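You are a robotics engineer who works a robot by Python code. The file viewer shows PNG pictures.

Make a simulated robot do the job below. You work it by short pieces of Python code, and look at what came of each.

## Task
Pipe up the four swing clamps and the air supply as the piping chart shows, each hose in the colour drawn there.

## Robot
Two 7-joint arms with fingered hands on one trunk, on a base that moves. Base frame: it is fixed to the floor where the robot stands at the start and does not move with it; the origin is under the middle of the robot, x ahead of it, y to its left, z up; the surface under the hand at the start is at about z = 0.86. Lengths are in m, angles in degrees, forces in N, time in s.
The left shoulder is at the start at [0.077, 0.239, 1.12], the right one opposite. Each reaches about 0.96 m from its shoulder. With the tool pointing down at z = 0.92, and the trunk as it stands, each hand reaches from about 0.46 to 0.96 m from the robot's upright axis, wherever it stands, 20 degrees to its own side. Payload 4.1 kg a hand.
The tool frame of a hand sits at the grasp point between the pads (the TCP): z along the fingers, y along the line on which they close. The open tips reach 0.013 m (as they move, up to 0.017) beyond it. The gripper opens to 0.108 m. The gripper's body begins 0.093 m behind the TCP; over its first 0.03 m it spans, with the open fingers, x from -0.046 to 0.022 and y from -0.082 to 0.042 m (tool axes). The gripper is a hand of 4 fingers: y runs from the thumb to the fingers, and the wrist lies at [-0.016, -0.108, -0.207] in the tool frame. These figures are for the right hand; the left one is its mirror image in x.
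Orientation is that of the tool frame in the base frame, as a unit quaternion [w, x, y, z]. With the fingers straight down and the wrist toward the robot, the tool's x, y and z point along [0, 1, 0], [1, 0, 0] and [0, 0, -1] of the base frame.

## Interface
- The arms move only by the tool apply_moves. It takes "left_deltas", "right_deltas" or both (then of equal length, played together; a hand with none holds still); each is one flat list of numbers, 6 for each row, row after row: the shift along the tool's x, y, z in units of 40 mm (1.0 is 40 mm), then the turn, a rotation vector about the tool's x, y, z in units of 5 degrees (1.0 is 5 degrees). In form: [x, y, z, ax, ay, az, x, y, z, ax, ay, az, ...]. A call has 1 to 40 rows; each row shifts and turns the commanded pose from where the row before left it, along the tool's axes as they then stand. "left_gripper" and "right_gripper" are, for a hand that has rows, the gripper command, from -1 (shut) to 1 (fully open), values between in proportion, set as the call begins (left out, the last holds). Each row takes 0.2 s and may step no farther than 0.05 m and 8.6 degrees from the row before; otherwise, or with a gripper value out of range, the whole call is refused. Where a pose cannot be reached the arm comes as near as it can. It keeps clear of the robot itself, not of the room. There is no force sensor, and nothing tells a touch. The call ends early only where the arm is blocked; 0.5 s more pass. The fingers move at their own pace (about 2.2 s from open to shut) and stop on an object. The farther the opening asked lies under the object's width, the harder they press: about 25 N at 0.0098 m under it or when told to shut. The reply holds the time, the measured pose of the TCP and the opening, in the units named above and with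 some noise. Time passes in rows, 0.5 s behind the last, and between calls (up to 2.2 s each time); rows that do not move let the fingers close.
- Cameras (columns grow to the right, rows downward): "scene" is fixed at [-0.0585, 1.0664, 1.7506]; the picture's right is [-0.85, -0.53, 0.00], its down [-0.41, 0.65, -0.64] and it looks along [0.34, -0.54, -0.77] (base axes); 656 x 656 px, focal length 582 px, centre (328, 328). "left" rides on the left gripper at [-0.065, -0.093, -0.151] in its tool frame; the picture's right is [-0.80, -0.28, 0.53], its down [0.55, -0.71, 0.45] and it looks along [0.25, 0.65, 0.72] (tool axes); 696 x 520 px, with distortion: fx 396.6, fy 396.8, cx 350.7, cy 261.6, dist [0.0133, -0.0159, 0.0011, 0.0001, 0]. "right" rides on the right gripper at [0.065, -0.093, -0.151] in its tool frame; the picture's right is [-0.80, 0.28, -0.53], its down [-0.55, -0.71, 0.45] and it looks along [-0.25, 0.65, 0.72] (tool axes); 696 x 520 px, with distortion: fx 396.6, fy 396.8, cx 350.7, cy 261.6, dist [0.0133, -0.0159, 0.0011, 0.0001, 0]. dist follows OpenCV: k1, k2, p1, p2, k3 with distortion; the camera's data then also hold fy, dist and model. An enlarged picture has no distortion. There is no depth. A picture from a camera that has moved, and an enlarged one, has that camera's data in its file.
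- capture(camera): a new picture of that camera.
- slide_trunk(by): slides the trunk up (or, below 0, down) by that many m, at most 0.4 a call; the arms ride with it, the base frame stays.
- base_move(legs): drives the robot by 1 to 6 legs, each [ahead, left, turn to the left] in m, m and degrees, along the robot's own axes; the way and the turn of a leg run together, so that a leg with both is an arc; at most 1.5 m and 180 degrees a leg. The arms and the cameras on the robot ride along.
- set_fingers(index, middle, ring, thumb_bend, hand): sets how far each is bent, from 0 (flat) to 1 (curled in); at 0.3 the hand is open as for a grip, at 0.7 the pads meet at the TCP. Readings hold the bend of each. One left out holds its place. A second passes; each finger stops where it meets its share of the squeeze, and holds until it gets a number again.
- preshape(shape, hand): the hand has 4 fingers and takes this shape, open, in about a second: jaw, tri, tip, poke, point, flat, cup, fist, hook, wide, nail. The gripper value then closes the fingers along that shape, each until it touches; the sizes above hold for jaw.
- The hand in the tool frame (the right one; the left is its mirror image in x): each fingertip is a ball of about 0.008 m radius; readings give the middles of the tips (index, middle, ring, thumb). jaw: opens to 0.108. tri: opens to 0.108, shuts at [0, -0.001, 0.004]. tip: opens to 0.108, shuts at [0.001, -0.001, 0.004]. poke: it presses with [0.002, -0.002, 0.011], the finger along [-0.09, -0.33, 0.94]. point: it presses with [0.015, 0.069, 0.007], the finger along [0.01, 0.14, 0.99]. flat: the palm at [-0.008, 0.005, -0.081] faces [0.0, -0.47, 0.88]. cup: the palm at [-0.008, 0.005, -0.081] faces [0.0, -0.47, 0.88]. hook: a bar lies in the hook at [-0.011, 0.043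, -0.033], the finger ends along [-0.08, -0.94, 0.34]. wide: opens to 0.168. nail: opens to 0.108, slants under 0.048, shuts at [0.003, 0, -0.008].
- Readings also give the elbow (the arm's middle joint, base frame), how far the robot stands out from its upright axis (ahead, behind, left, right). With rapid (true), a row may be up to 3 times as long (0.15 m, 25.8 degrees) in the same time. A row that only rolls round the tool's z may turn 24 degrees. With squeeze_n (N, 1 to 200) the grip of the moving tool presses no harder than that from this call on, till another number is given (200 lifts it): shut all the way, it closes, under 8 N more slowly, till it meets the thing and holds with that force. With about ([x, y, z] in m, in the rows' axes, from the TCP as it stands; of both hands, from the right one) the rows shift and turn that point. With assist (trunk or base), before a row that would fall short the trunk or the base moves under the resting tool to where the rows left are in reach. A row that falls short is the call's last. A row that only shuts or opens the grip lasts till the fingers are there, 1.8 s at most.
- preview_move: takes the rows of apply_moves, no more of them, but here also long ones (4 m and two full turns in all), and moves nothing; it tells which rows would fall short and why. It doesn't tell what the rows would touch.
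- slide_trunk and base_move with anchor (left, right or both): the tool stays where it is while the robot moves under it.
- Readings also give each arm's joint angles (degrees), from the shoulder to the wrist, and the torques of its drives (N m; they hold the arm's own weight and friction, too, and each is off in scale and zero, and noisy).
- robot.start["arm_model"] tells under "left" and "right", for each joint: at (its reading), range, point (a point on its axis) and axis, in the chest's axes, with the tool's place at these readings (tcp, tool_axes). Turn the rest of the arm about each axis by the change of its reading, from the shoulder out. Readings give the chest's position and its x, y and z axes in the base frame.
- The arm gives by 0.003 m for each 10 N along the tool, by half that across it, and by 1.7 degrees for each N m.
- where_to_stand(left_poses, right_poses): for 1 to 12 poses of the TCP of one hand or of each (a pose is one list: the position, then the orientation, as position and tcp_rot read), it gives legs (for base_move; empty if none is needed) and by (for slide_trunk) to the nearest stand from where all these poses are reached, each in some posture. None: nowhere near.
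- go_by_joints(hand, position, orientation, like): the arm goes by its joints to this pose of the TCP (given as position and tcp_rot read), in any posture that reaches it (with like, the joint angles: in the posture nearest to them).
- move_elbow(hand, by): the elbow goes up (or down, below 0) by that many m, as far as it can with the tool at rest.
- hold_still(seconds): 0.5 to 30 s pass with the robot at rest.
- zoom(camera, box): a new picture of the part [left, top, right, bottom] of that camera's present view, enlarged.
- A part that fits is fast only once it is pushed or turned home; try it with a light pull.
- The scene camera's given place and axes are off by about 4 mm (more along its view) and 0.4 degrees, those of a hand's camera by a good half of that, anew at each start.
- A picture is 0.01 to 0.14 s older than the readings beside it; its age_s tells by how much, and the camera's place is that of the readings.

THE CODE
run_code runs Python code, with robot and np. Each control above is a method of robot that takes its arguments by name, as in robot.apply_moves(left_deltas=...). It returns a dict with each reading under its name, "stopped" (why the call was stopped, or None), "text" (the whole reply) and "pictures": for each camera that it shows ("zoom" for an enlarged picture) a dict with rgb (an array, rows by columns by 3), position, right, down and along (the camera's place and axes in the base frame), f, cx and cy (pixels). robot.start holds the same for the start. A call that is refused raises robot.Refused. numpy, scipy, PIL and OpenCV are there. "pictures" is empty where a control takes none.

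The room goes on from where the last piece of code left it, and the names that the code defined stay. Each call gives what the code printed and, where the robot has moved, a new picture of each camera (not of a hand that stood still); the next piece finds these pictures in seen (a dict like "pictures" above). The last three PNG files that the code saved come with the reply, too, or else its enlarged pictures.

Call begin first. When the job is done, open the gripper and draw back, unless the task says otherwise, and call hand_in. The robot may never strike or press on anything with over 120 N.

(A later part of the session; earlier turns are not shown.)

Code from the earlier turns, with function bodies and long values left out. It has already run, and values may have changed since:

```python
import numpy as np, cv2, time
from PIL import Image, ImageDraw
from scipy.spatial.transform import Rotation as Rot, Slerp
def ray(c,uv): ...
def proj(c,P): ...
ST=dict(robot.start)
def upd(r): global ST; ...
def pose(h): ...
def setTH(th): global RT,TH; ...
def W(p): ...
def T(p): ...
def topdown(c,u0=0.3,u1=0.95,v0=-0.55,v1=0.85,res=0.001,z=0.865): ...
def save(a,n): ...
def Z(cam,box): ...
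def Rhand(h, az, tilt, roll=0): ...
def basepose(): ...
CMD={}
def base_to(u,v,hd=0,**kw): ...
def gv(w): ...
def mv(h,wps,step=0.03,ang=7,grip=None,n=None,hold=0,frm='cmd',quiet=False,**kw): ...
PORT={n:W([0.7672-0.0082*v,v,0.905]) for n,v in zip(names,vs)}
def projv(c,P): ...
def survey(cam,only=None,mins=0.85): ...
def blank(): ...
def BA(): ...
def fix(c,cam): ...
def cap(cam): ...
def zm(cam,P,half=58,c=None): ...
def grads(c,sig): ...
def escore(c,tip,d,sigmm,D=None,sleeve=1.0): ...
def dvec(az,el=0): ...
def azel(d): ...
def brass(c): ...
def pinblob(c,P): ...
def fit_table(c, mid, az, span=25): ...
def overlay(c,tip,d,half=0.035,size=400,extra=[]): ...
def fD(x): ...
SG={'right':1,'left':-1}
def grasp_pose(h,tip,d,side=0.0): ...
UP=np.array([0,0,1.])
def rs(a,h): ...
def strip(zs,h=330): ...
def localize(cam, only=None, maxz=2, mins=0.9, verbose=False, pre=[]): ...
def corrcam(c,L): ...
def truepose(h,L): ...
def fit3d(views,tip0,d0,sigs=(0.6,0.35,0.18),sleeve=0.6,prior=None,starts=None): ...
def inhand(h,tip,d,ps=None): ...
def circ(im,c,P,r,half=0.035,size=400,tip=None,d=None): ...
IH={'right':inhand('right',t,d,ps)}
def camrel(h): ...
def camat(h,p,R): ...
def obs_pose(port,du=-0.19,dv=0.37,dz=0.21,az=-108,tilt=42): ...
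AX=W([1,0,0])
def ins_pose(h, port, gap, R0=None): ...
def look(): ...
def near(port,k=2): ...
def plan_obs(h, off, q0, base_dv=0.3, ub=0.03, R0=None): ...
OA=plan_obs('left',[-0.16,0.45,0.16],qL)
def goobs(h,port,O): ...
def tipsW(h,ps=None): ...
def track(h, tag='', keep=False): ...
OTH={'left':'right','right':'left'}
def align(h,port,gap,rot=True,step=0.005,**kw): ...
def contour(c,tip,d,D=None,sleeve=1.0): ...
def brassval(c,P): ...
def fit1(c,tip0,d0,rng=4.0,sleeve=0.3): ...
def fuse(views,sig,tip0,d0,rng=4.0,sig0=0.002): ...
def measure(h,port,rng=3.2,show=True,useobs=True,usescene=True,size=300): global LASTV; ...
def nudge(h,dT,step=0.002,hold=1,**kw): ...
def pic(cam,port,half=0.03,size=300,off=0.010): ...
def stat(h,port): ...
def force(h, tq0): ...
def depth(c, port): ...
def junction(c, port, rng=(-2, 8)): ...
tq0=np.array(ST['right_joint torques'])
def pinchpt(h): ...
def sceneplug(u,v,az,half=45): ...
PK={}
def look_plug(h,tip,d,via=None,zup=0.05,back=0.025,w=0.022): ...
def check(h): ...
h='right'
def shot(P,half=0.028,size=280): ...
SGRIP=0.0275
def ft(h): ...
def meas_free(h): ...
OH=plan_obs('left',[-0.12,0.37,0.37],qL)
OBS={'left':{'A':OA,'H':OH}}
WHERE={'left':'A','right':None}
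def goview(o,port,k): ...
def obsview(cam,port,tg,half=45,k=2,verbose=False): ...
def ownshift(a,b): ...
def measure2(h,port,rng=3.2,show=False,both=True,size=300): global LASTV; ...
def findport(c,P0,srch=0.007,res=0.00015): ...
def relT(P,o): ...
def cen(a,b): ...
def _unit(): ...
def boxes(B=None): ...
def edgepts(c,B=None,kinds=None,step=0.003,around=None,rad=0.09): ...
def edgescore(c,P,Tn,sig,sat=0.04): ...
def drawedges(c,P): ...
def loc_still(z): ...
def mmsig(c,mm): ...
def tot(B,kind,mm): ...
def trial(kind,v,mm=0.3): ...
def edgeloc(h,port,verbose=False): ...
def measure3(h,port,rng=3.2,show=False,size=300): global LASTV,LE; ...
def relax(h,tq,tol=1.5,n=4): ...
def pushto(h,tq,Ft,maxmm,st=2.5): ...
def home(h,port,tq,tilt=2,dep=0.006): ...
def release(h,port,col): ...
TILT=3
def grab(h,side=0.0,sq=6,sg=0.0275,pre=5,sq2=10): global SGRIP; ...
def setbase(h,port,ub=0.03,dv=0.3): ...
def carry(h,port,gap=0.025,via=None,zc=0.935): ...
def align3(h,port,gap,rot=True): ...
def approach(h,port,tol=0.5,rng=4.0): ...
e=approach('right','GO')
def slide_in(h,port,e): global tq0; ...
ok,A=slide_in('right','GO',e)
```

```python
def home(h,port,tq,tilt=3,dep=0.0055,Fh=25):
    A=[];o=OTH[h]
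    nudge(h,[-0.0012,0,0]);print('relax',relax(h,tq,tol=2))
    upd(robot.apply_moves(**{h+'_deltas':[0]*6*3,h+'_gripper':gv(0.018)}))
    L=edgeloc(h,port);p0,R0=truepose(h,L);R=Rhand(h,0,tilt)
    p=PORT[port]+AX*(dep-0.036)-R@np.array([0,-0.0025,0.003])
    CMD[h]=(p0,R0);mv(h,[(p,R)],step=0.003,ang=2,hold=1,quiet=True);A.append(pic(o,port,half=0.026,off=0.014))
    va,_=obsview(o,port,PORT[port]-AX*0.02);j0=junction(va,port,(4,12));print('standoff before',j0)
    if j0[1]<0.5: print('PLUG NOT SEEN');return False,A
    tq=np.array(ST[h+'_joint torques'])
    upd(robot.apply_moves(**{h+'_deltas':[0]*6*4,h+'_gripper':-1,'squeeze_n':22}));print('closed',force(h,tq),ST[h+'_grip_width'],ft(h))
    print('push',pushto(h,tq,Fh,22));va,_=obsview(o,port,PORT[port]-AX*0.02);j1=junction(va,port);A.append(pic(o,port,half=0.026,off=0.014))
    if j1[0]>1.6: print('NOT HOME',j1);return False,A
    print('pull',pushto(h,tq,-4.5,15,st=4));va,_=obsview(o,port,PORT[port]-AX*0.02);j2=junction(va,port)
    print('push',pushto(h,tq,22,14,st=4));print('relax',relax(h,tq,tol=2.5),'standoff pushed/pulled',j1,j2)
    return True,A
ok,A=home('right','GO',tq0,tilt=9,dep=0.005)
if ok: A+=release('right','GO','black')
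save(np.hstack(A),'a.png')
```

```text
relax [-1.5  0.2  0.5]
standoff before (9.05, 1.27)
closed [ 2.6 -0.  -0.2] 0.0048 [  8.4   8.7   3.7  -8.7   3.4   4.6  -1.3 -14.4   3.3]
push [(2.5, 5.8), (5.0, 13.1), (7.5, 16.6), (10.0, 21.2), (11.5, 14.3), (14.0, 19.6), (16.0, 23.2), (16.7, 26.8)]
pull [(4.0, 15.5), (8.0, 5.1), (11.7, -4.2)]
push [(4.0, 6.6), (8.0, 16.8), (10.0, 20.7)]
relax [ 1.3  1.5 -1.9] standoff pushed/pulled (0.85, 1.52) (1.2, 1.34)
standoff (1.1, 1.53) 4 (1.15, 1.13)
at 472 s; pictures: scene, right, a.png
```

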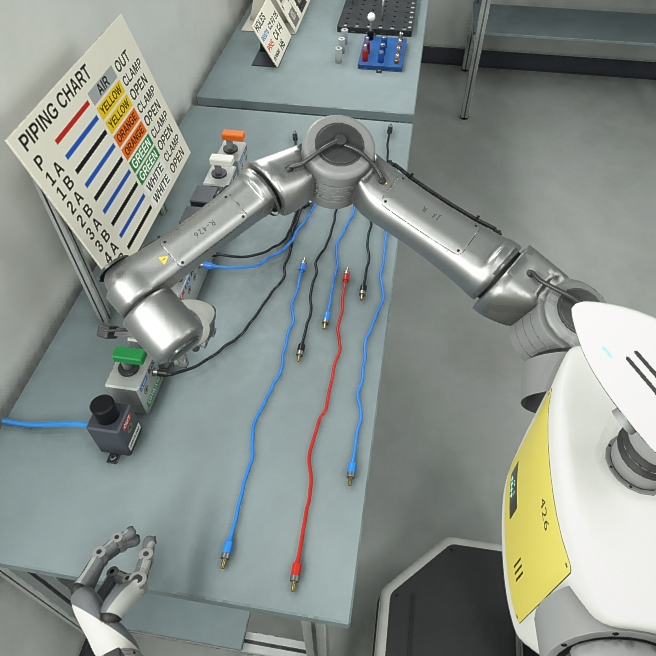

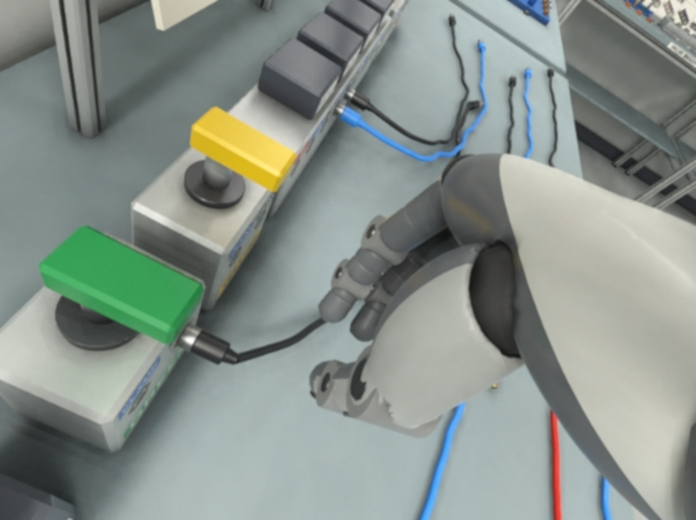

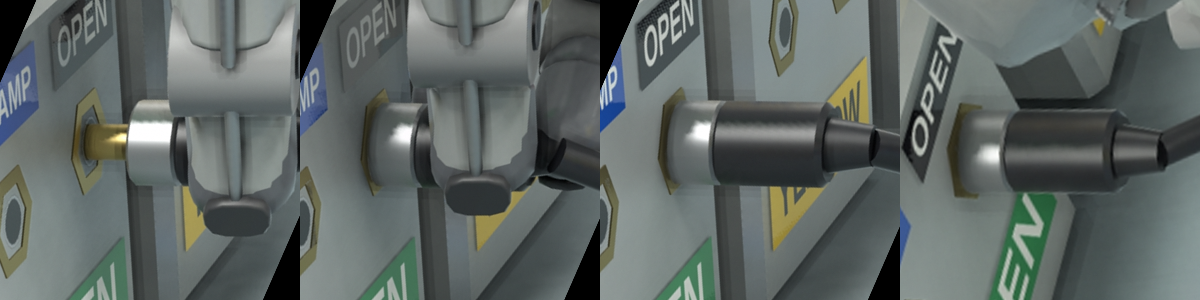

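```python
def park(h,u=0.5,dv=0.42,z=1.1):
    (u0,v0),_=basepose();p0,R0=CMD[h]
    WHERE[h]=None
    return mv(h,[(np.r_[p0[:2],max(p0[2],1.02)],R0),(W([u0+u,v0-SG[h]*dv,z]),Rhand(h,SG[h]*90,15))],step=0.035,quiet=True)
park('left')
p,R=CMD['right'];mv('right',[(p+W([-0.04,0,0.03]),Rhand('right',30,5))],quiet=True)
base_to(0.0,0.86)
t,d=sceneplug(0.558,0.75,90)
A=[look_plug('right',t,d)]
A.append(grab('right'))
save(np.hstack(A),'a.png')
```

```text
base (array([-0.0009,  0.8669]), np.float64(0.09999999999999787))
scene: tip [0.5599 0.7583 0.867 ] az 90.0 0.62
own: tip [0.5584 0.7585 0.867 ] az 89.9 0.65 q [  97.   67.  -92.  120. -117.   63.  -94.]
press [-0.5  0.  -4.5] steps 0 tips z [0.8704 0.8687 0.8705] w 0.0075 [  9.9   9.3   5.   -9.3  12.5   4.5  -0.3 -13.6   2.9]
held? score 0.22 tip [23.7 -7.2  8.6] dir [ 0.997 -0.041  0.058] w 0.0001 [ 3.8  4.  -5.7]
at 490 s; pictures: scene, right, left, a.png
```

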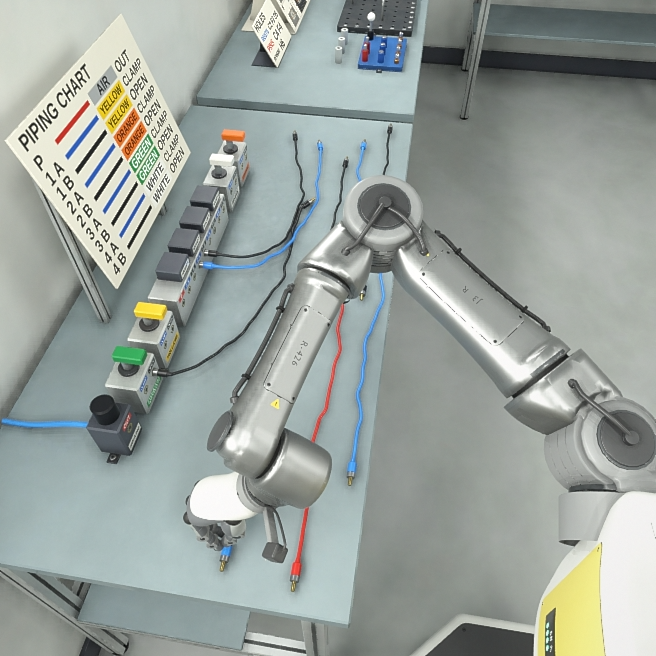

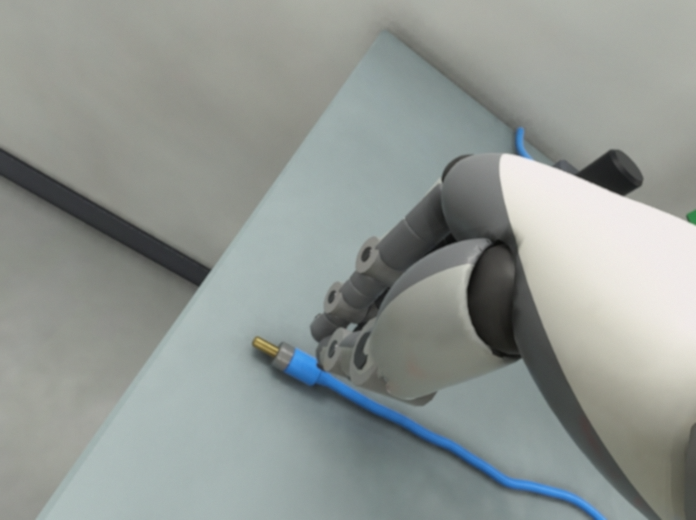

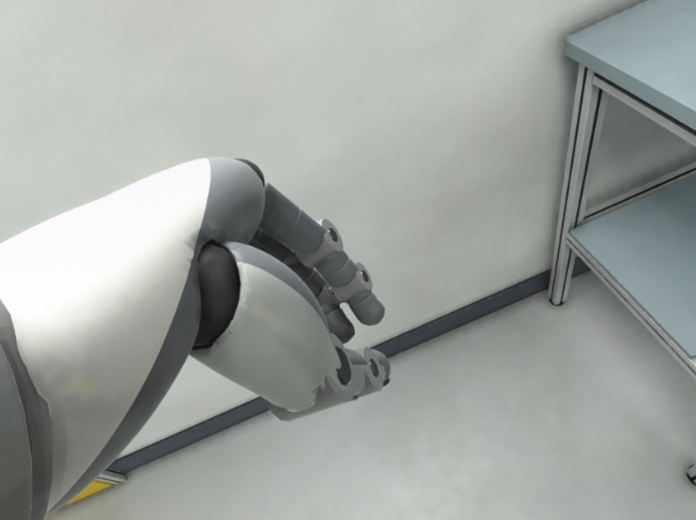

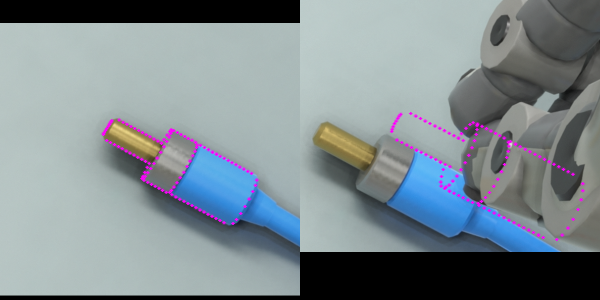

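```python
TILT=2
def pinpx(h):
    c=cap(h);z=zm(h,pose(h)[0]+pose(h)[1]@np.array([SG[h]*0.02,-0.003,0.006]),60,c);uv=pinblob(z,pose(h)[0]+pose(h)[1]@np.array([SG[h]*0.021,-0.003,0.006]))
    if uv is None: return None
    o,d=ray(z,uv);return np.round(proj(c,o+d*0.19),1)
def grab(h,side=0.0,sq=6,sg=0.0285,pre=7,sq2=8,log=True):
    global SGRIP
    t,d=PK[h];SGRIP=sg;p,R=grasp_pose(h,t,d,side)
    if not mv(h,[(p+UP*0.022,R),(p+UP*0.007,R)],step=0.01,frm='meas',hold=1,quiet=True): return None
    tq=np.array(ST[h+'_joint torques']);nudge(h,[0,0,-0.007],step=0.003)
    for i in range(5):
        F=force(h,tq)
        if -F[2]>pre-1: break
        nudge(h,[0,0,-0.001])
    print('press',F,'steps',i,'tips z',tipsW(h)[:,2],pinpx(h))
    def lg(tag):
        if log: print('  ',tag,'w',ST[h+'_grip_width'],ft(h),pinpx(h))
        return ST[h+'_grip_width']>0.003
    upd(robot.apply_moves(**{h+'_deltas':[0]*6*5,h+'_gripper':-1,'squeeze_n':sq}));lg('closed')
    nudge(h,[0,0,0.005],step=0.001,hold=0);ok=lg('5')
    if ok: nudge(h,[0,0,0.007],step=0.002,hold=0);ok=lg('12')
    if ok and sq2!=sq: nudge(h,[0,0,0.001],step=0.0005,hold=1,squeeze_n=sq2);ok=lg('sq2')
    nudge(h,[0,0,0.028],step=0.005);lg('40')
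    st=np.sin(np.radians(TILT))
    IH[h]=(np.array([SG[h]*sg,-0.003,0.0062+sg*st]),np.array([SG[h]*0.998,-0.04,st]))
    return check(h)
t,d=sceneplug(0.558,0.752,90)
A=[look_plug('right',t,d)]
A.append(grab('right'))
save(np.hstack(A),'a.png')
```

```text
scene: tip [0.5601 0.7624 0.867 ] az 90.4 0.58
own: tip [0.5593 0.7626 0.867 ] az 90.3 0.65 q [  97.   66.  -93.  120. -117.   64.  -95.]
press [-1.1  1.8 -7.1] steps 1 tips z [0.8699 0.8687 0.87  ] [295.4 326.7]
   closed w 0.0065 [  9.2  11.3   3.8  -9.7  10.7   4.1  -0.1 -13.3   3.8] [297.1 324.5]
   5 w 0.0063 [  9.2  11.3   3.8  -9.7  10.7   4.1  -0.1 -13.3   3.8] [297. 324.]
   12 w 0.0064 [  9.7  12.2   4.4  -9.7  10.7   4.1  -0.1 -13.3   3.8] [296.7 324.6]
   sq2 w 0.0063 [  9.7  12.2   4.4  -9.7  10.7   4.1  -0.5 -12.3   4. ] [296.3 324.2]
   40 w 0.0063 [  9.7  12.2   4.4  -9.7  10.7   4.1  -0.5 -12.3   4. ] [296.3 324.3]
held? score 0.6 tip [28.8 -0.7  6. ] dir [0.999 0.01  0.007] w 0.0063 [ 12.2  10.7 -12.3]
at 503 s; pictures: scene, right, a.png
```

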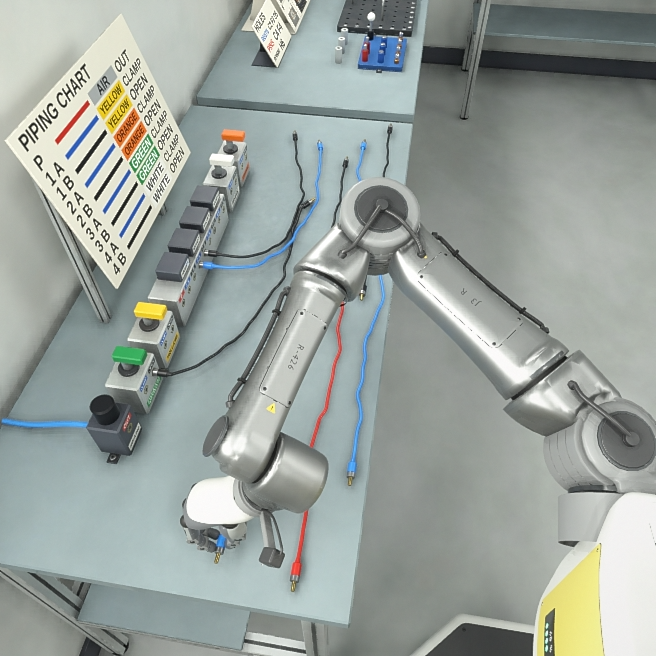

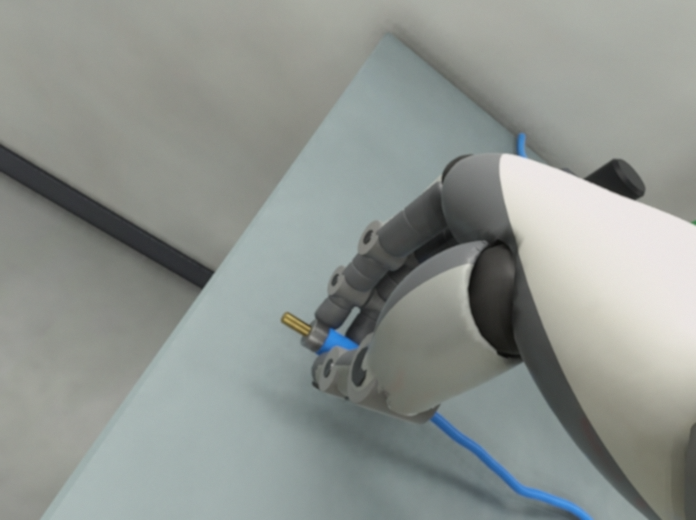

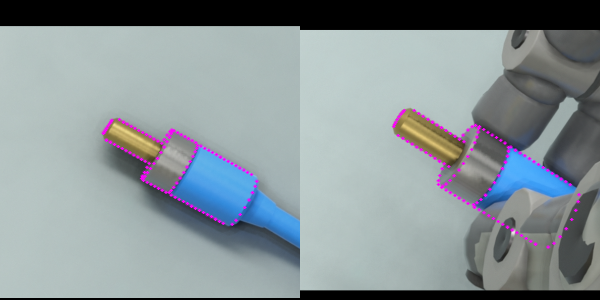

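```python
A=[carry('right','GC',via=[(W([0.61,0.62,0.94]),Rhand('right',35,TILT))])]
goview('left','GC','A')
if ST['right_grip_width']>0.003:
    e=approach('right','GC');A.append(LASTV)
save(np.hstack(A),'a.png')
```

```text
right at [0.7088 0.4996 0.9134] err mm [ 1.2 -0.6 -2.2] deg [ 0.2 -0.2  0.1] w 0.006 q [  92.   55.  -95.   68. -104.   96.  -61.]
held? score 0.6 tip [30.3 -0.2  6.1] dir [0.999 0.016 0.003] w 0.006 [ 11.4  10.7 -13.9]
tip-port [-22.31  -1.6   -2.51] az,el [0.4 1.7] [('r', 0.6, 0.0, -0.2), ('l', 0.41, -0.0, 0.2)] n 3 edge 0.57 [-0.7 -0.9 -0. ] inhand [30.6 -1.2  7.1] w 0.006
tip-port [-6.52  1.25 -0.33] az,el [ 0.  -0.8] [('r', 0.6, 0.0, -0.3), ('l', 0.48, -0.0, 0.2)] n 2 edge 0.57 [-0.3  0.3 -0.1] inhand [29.6 -1.6  7.4] w 0.006
tip-port [-5.16 -0.05  0.32] az,el [-0.3 -0.8] [('r', 0.52, 0.1, -0.2), ('l', 0.48, -0.0, 0.2)] n 2 edge 0.56 [-0.8  0.8 -1.2] inhand [29.9  0.4  6. ] w 0.006
at 519 s; pictures: scene, right, left, a.png
```

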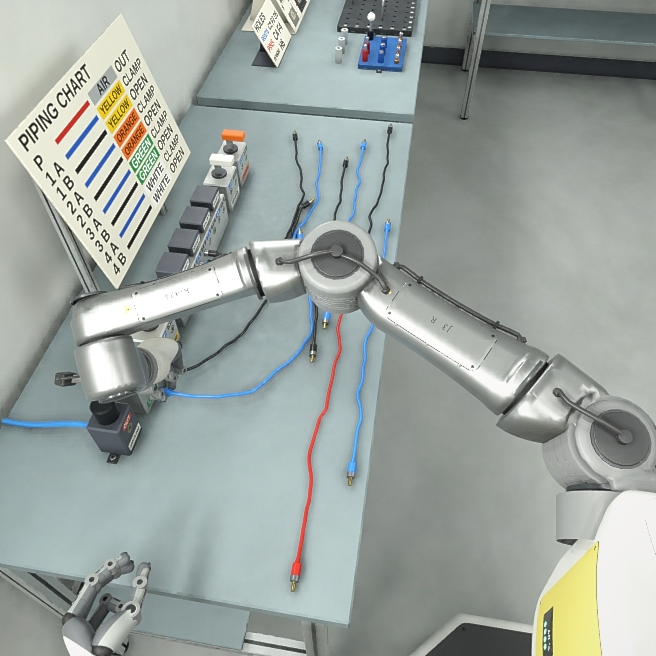

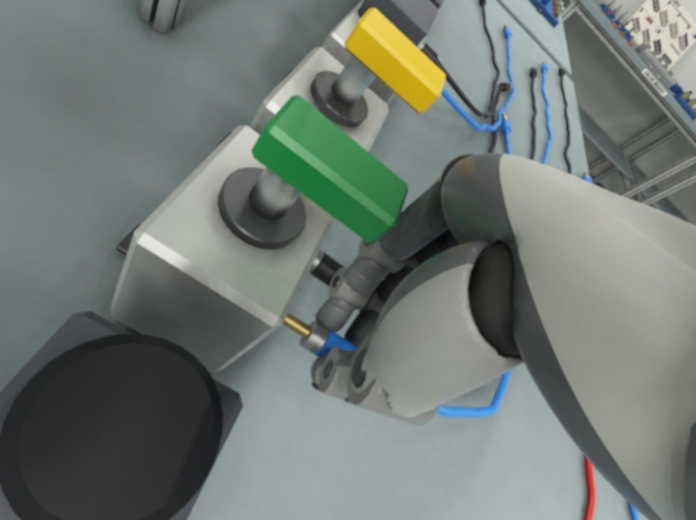

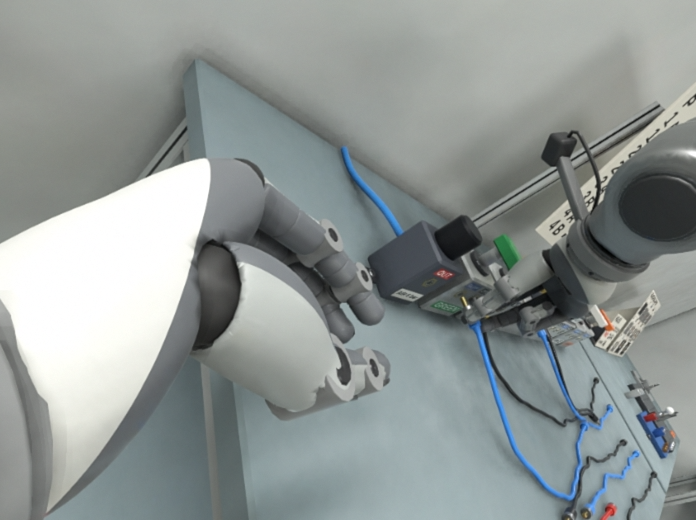

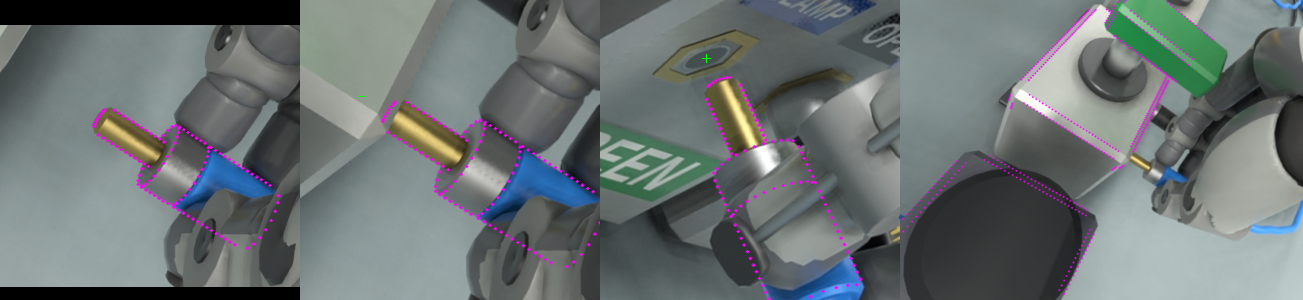

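```python
def finish(h,port,e,col):
    ok,A=slide_in(h,port,e)
    if ok:
        ok,B=home(h,port,tq0,tilt=9 if port[-1] in 'CO' else 3,dep=0.0052);A+=B
    if ok: A+=release(h,port,col)
    save(np.hstack(A),'a.png');return ok
finish('right','GC',e,'blue')
```

```text
BLOCKED
[(-0.5, 0.2), (0.5, 1.6), (1.5, 2.5), (2.5, 3.3)] [ 3.3  0.5 -0.8]
at 525 s; pictures: scene, right, a.png
```

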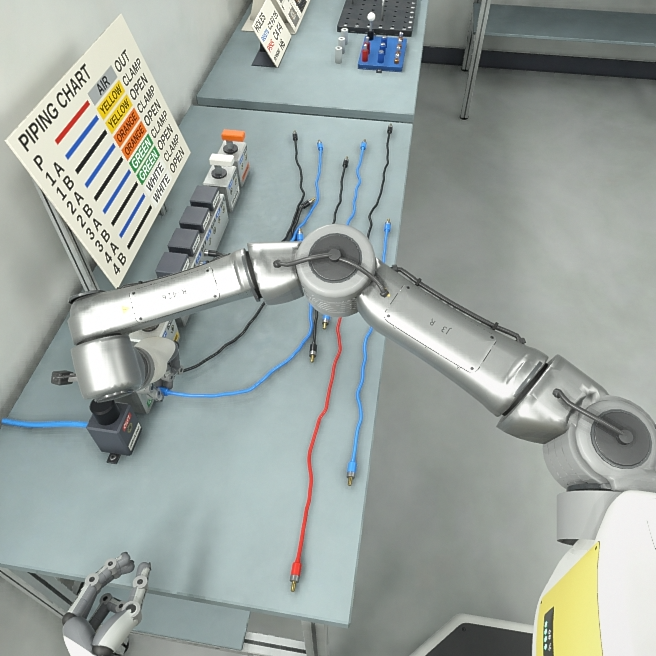

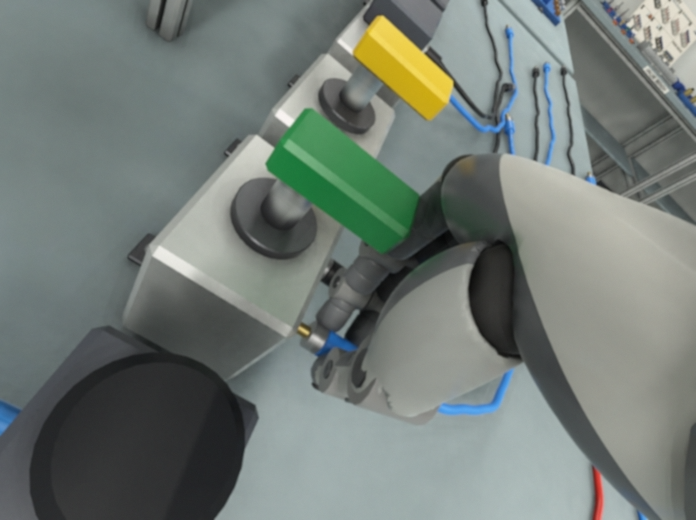

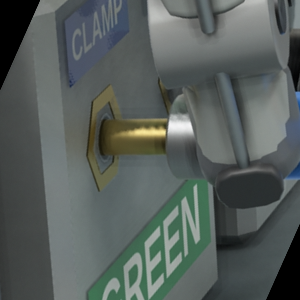

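```python
t,d=measure3('right','GC')
A=[LASTV,rs(zm('left',PORT['GC']+W([-0.01,-0.01,0.045]),60)['rgb'],300)]
save(np.hstack(A),'a.png');save(Z('right',[280,160,480,310])['rgb'],'b.png');print(np.array(ST['right_joint torques'])-tq0)
```

```text
tip-port [ 1.06 -0.69 -0.04] az,el [-0.8 -0.8] [('r', 0.35, 0.0, -0.1), ('l', 0.45, -0.0, 0.1)] n 2 edge 0.55 [-1.9 -0.2  0. ] inhand [31.5 -0.9  7.6] w 0.006
[ 0.58 -0.32  0.53 -0.21 -0.25 -0.82 -0.06]
at 525 s; pictures: a.png, b.png
```

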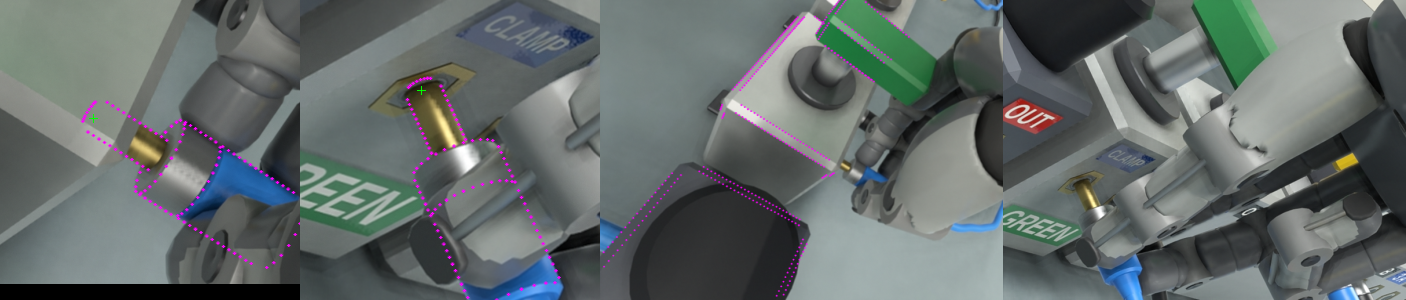

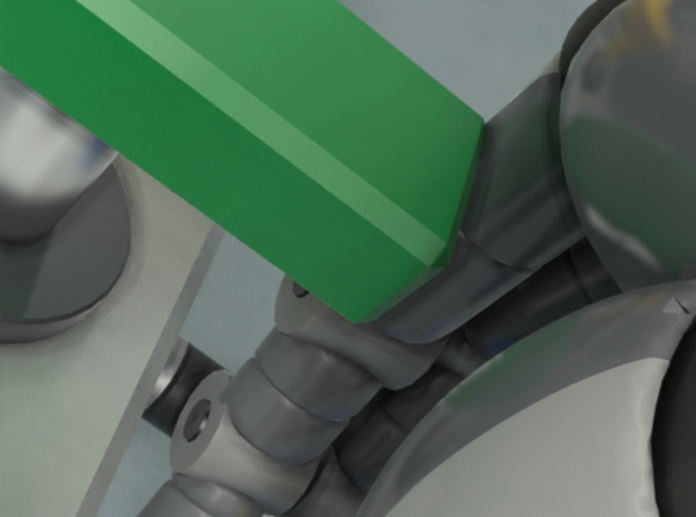

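```python
A=[]
nudge(h,[0,0.0006,0]);print(force(h,tq0))
for i in range(5):
    nudge(h,[0.0012,0,0],step=0.0006,hold=0);F=force(h,tq0);print(F,ST['right_grip_width']);A.append(pic('left','GC',half=0.026))
    if F[0]>7.5:break
save(np.hstack(A),'a.png')
```

```text
[ 3.8  0.6 -0.5]
[ 4.9 -0.3 -0.3] 0.0063
[ 8.7  0.3 -0.7] 0.0063
at 528 s; pictures: scene, a.png
```

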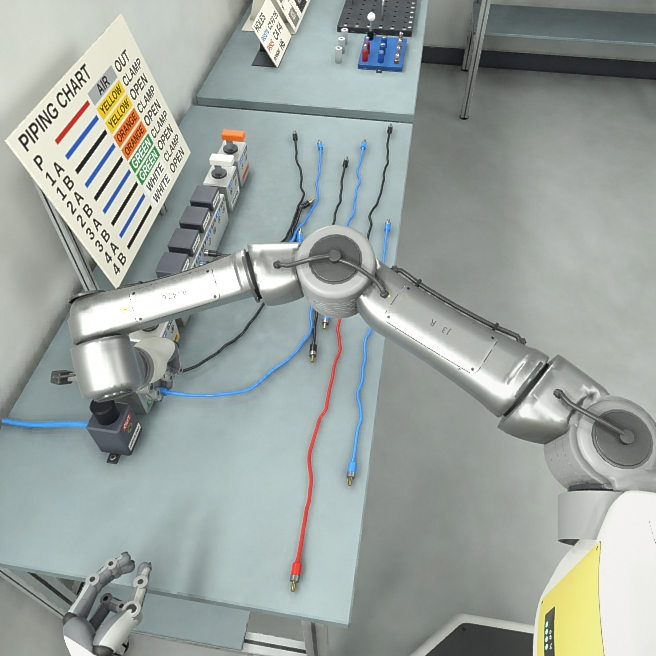

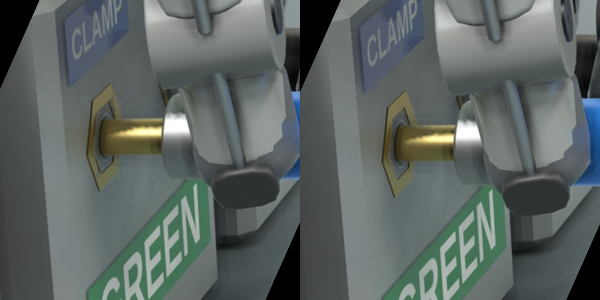

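```python
def roll(h,deg):
    p,R=CMD[h];c=p+R@IH[h][0];wps=[]
    n=int(np.ceil(abs(deg)/1.5))
    for i in range(1,n+1):
        Q=Rot.from_rotvec(AX*np.radians(deg*i/n)).as_matrix();wps.append((c+Q@(p-c),Q@R))
    return mv(h,wps,step=0.003,ang=2,hold=1,quiet=True)
nudge(h,[-0.003,0,0],step=0.0007);print(force(h,tq0));tqa=np.array(ST['right_joint torques'])
roll(h,9);A=[pic('left','GC',half=0.026)];print(force(h,tq0));tq0=tq0+np.array(ST['right_joint torques'])-tqa
for i in range(7):
    nudge(h,[0.0012,0,0],step=0.0006,hold=0);F=force(h,tq0);print(F,ST['right_grip_width'])
    if i%2==1: A.append(pic('left','GC',half=0.026))
    if F[0]>7.5:break
A.append(pic('left','GC',half=0.026))
save(np.hstack(A),'a.png')
```

```text
[ 2.1  0.6 -0.3]
[-0.1  0.9 -0.6]
[ 2.5  0.1 -0.1] 0.0072
[ 4.2  0.4 -0.9] 0.0072
[ 5.3  0.4 -0.1] 0.0071
[ 6.5  0.5 -0.3] 0.0068
[ 6.4  0.1 -0.8] 0.0068
[ 7.5 -0.7 -1.3] 0.007
[ 9.  -0.6 -1.2] 0.007
at 539 s; pictures: scene, right, a.png
```

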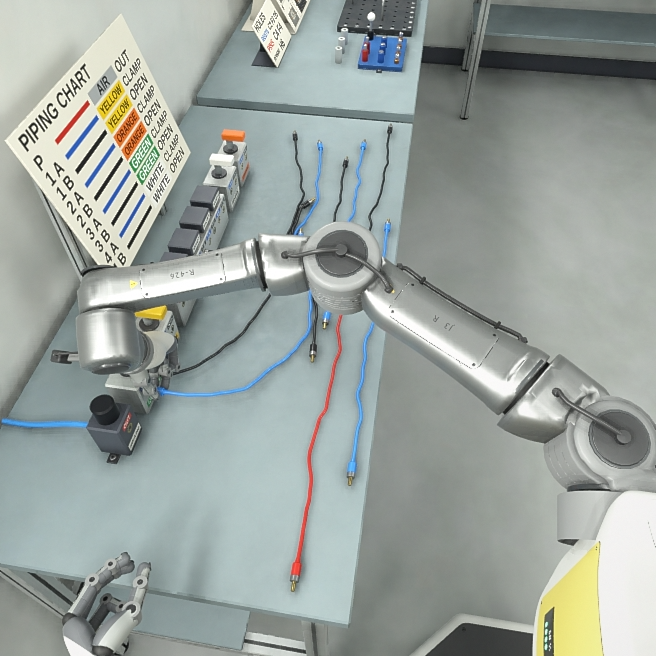

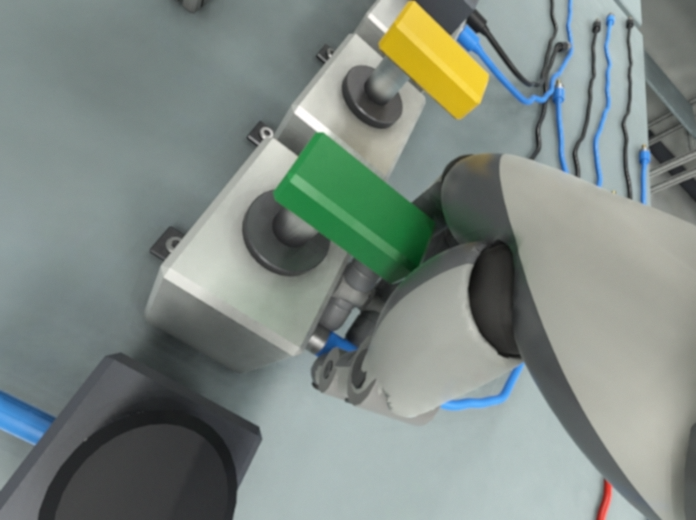

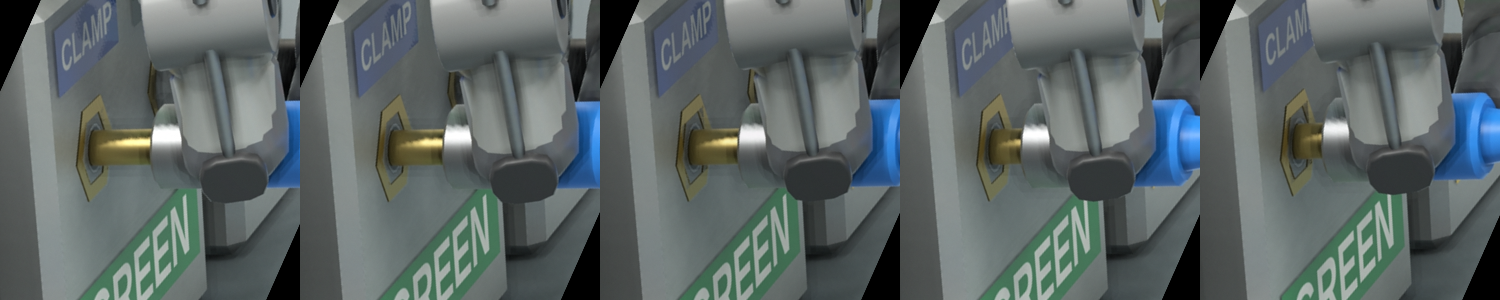

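```python
def rollfor(port): return {'C':1,'O':-1}.get(port[-1],0)
def home(h,port,tq,dep=0.0055,Fh=25):
    A=[];o=OTH[h];rf=rollfor(port);tilt=9 if rf else 3
    nudge(h,[-0.0012,0,0]);print('relax',relax(h,tq,tol=2))
    upd(robot.apply_moves(**{h+'_deltas':[0]*6*3,h+'_gripper':gv(0.018)}))
    L=edgeloc(h,port);p0,R0=truepose(h,L);R=Rhand(h,0,tilt,5*rf)
    p=PORT[port]+AX*(dep-0.036)-R@np.array([0,YH[h],0.003])
    CMD[h]=(p0,R0);mv(h,[(p,R)],step=0.003,ang=2,hold=1,quiet=True);A.append(pic(o,port,half=0.026,off=0.014))
    va,_=obsview(o,port,PORT[port]-AX*0.02);j0=junction(va,port,(4,12));print('standoff before',j0)
    if j0[1]<0.5: print('PLUG NOT SEEN');return False,A
    tq=np.array(ST[h+'_joint torques']);globals()['tq1']=tq
    upd(robot.apply_moves(**{h+'_deltas':[0]*6*4,h+'_gripper':-1,'squeeze_n':22}));print('closed',force(h,tq),ST[h+'_grip_width'],ft(h))
    print('push',pushto(h,tq,Fh,22));va,_=obsview(o,port,PORT[port]-AX*0.02);j1=junction(va,port);A.append(pic(o,port,half=0.026,off=0.014))
    if j1[0]>1.6: print('NOT HOME',j1);return False,A
    print('pull',pushto(h,tq,-4.5,15,st=4));va,_=obsview(o,port,PORT[port]-AX*0.02);j2=junction(va,port)
    print('push',pushto(h,tq,22,14,st=4));print('relax',relax(h,tq,tol=2.5),'standoff pushed/pulled',j1,j2)
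    return True,A
YH={'right':-0.0022,'left':-0.0015}
ok,A=home('right','GC',tq0,dep=0.0065)
if ok: A+=release('right','GC','blue')
save(np.hstack(A),'a.png')
```

```text
relax [ 1.4  0.6 -0.5]
standoff before (6.9, 1.3)
closed [5.4 3.  1. ] 0.0048 [  9.7  10.3   5.   -7.7   7.    3.6  -1.2 -13.8   2.9]
push [(2.5, 10.9), (5.0, 13.9), (7.5, 16.9), (10.0, 14.0), (12.5, 20.2), (14.3, 24.1)]
pull [(4.0, 14.6), (8.0, 2.1), (10.5, -3.5)]
push [(4.0, 4.7), (8.0, 16.9), (10.0, 20.3), (10.6, 24.1)]
relax [ 0.3  0.5 -0.8] standoff pushed/pulled (0.75, 1.11) (0.7, 0.96)
standoff (1.05, 1.0) 3 (0.9, 1.08)
at 569 s; pictures: scene, right, a.png
```

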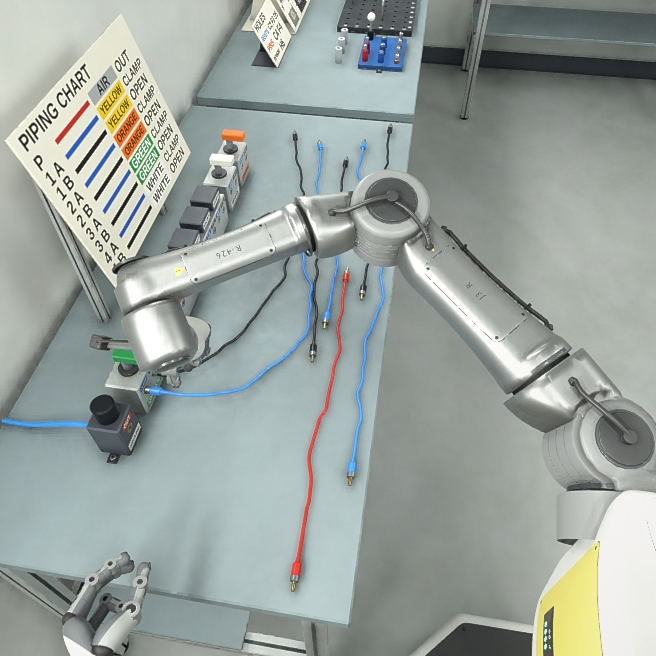

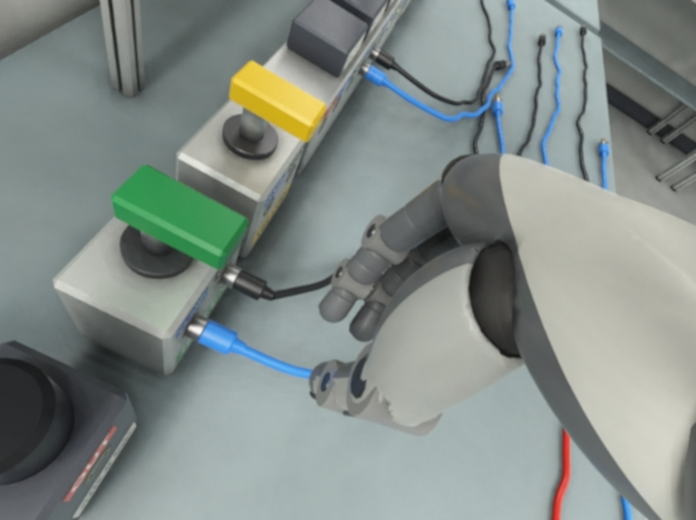

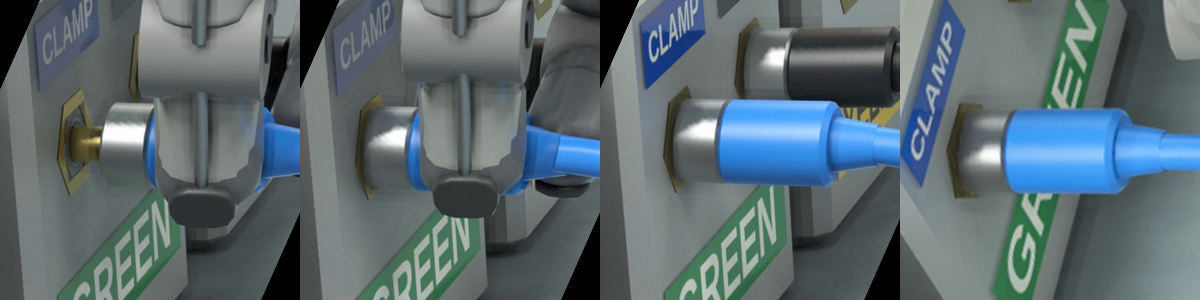

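```python
def mirror(O):
    M=RT@np.diag([1,-1,1.])@RT.T;return M@O[0],M@O[1]@np.diag([-1,1,1.])
OBS['right']={'A':mirror(OA),'H':mirror(OH)}
park('right',u=0.45);park('left',u=0.45)
base_to(0.02,-0.18)
print(ST['right_joint angles'],ST['left_joint angles'])
def tdview(u0=0.33,u1=0.80,v0=-0.52,v1=0.82,res=0.001,name='td.png'):
    # sharp top view from enlarged scene pictures
    c0=cap('scene');out=topdown(c0,u0,u1,v0,v1,res,0.865)
    vs=np.linspace(v1,v0,max(2,int(np.ceil((v1-v0)/0.35))+1))
    for a,b in zip(vs[:-1],vs[1:]):
        uv=projv(c0,np.array([W([u,v,0.865]) for u in(u0,u1) for v in(a,b)]));lo=np.clip(uv.min(0)-3,0,656);hi=np.clip(uv.max(0)+3,0,656)
        z=fix(Z('scene',[*lo,*hi]),'scene');t=topdown(z,u0,u1,v0,v1,res,0.865);i0,i1=int(round((v1-a)/res)),int(round((v1-b)/res));m=t[:,i0:i1].sum(2)>0;out[:,i0:i1][m]=t[:,i0:i1][m]
    im=Image.fromarray(out);d=ImageDraw.Draw(im)
    for v in np.arange(np.ceil(v0*10),v1*10)/10: x=(v1-v)/res;d.line([(x,0),(x,8)],fill=(255,0,255));d.text((x+2,8),'%.1f'%v,fill=(255,0,255))
    for u in np.arange(np.ceil(u0*20),u1*20)/20: y=(u1-u)/res;d.line([(0,y),(8,y)],fill=(255,0,255));d.text((10,y-5),'%.2f'%u,fill=(255,0,255))
    im.save(name)
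tdview()
```

```text
base (array([ 0.0218, -0.1814]), np.float64(-0.10000000000000142))
[102.5, 122.0, -92.1, 115.3, -67.3, 56.7, -162.8] [72.2, 125.1, -58.8, 134.5, 110.7, -49.0, 37.0]
at 583 s; pictures: scene, right, left, td.png
```

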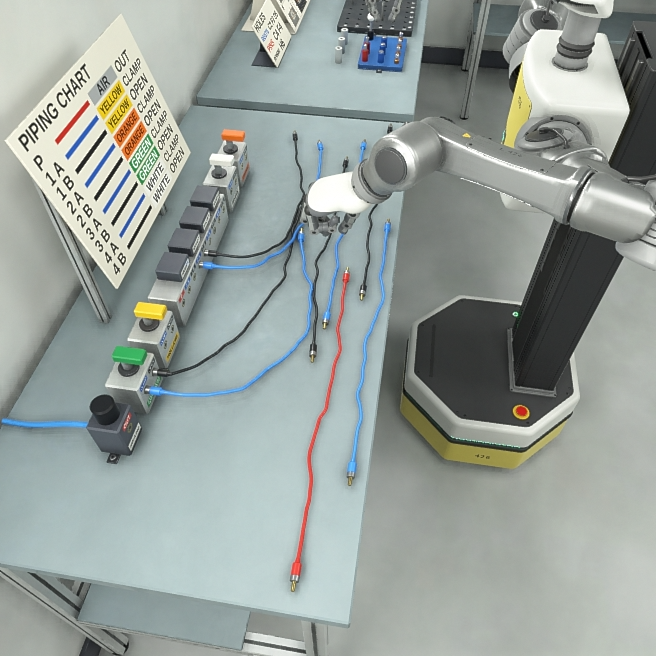

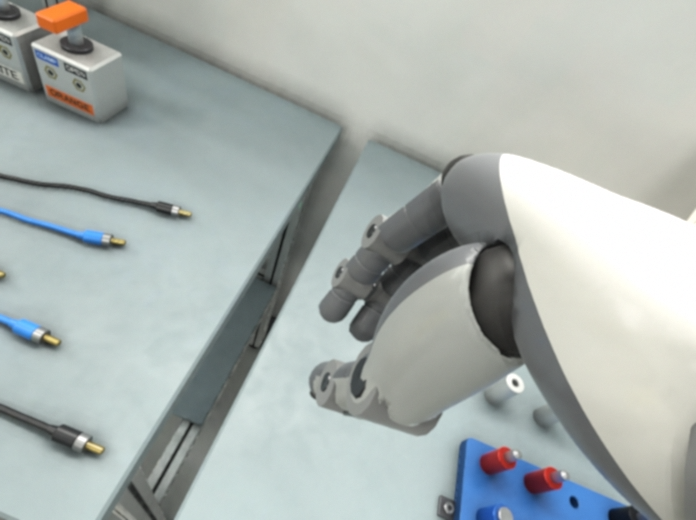

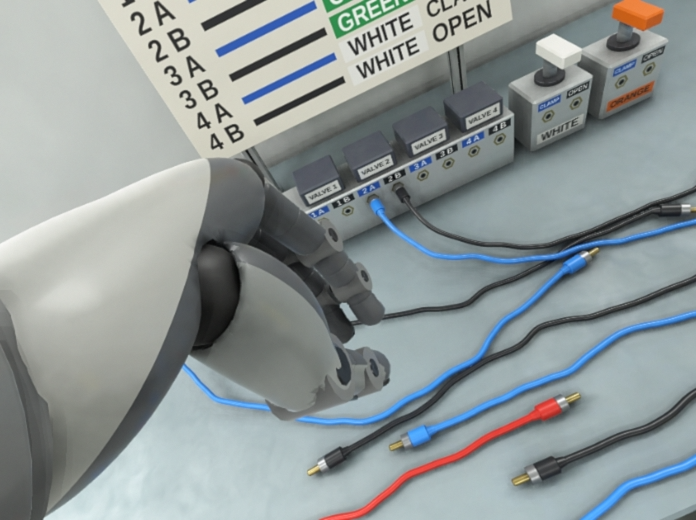

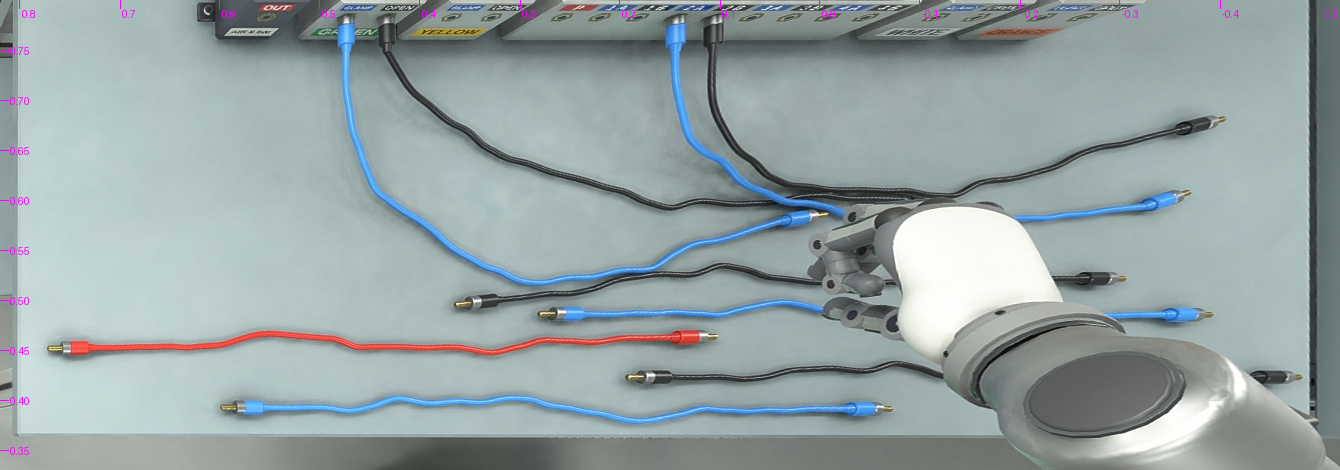

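```python
mv('left',[(W([0.53,0.13,1.0]),Rhand('left',-90,10))],grip=gv(0.022),quiet=True)
def tdcam(cam,u0,u1,v0,v1,res=0.0003,name='td.png'):
    c0=cap(cam);uv=projv(c0,np.array([W([u,v,0.865]) for u in(u0,u1) for v in(v0,v1)]));H,Wd=c0['rgb'].shape[:2];lo=np.clip(uv.min(0)-3,0,[Wd,H]);hi=np.clip(uv.max(0)+3,0,[Wd,H])
    z=fix(Z(cam,[*lo,*hi]),cam);out=topdown(z,u0,u1,v0,v1,res,0.865)
    im=Image.fromarray(out);d=ImageDraw.Draw(im)
    for v in np.arange(np.ceil(v0*50),v1*50)/50: x=(v1-v)/res;d.line([(x,0),(x,8)],fill=(255,0,255));d.text((x+2,8),'%.2f'%v,fill=(255,0,255))
    for u in np.arange(np.ceil(u0*50),u1*50)/50: y=(u1-u)/res;d.line([(0,y),(8,y)],fill=(255,0,255));d.text((10,y-5),'%.2f'%u,fill=(255,0,255))
    im.save(name)
tdcam('left',0.50,0.67,-0.16,0.09)
```

```text
at 585 s; pictures: scene, left, td.png
```

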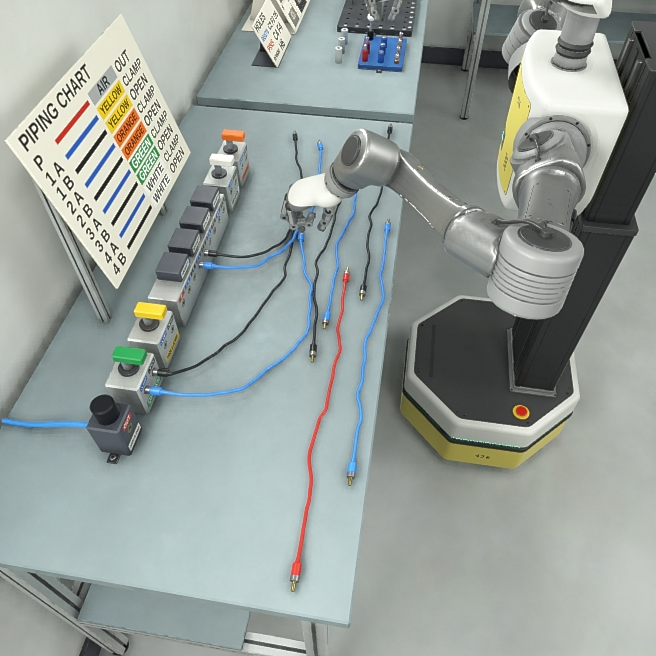

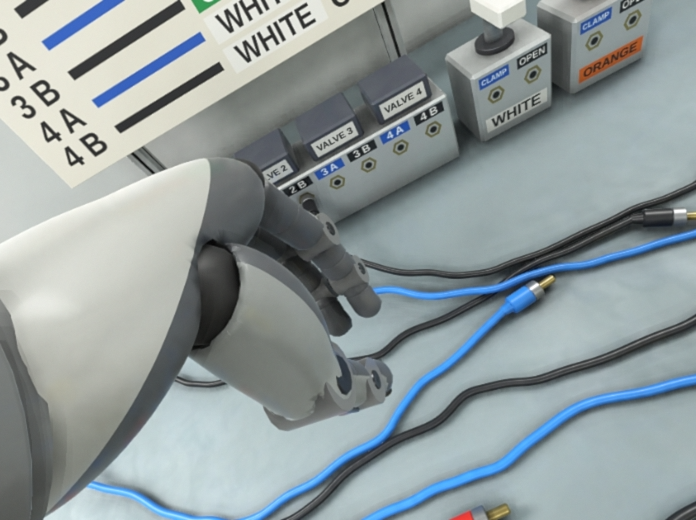

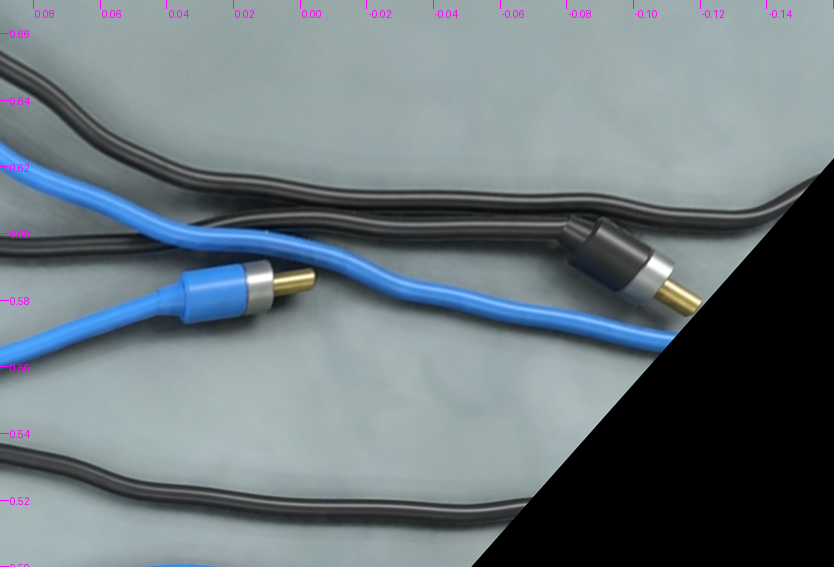

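```python
def sweep(h,pts,az,rollv=15,w=0.03,zb=0.8705,lift=0.04):
    # index and middle fingertips (their mean) follow pts [(u,v),...] just over the table; the thumb stays raised
    R=Rhand(h,az,0,SG[h]*rollv);f=np.array([0,w/2+0.008,0.004]);P=[W([u,v,zb])-R@f for u,v in pts]
    p0,R0=CMD[h];mv(h,[(np.r_[p0[:2],max(p0[2],0.95)],R0),(P[0]+UP*0.07,R),(P[0]+UP*0.025,R)],grip=gv(w),hold=2,quiet=True,squeeze_n=200)
    tq=np.array(ST[h+'_joint torques']);mv(h,[(P[0],R)],step=0.006,hold=1,frm='meas',quiet=True);print('down',force(h,tq),tipsW(h)@RT)
    mv(h,[(p,R) for p in P[1:]],step=0.005,hold=1,quiet=True);print('end',force(h,tq))
    mv(h,[(P[-1]+UP*lift,R)],step=0.01,quiet=True)
sweep('left',[(0.5835,0.078),(0.556,0.070)],-75)
mv('left',[(W([0.53,0.13,1.0]),Rhand('left',-90,10))],grip=gv(0.022),quiet=True)
tdcam('left',0.49,0.66,-0.14,0.11)
```

```text
down [-0.9 -0.   0.5] [[0.5843 0.0674 0.8706]
 [0.5797 0.0856 0.87  ]
 [0.5391 0.0657 0.8832]]
end [-1.5  0.3 -0.1]
at 593 s; pictures: scene, left, td.png
```

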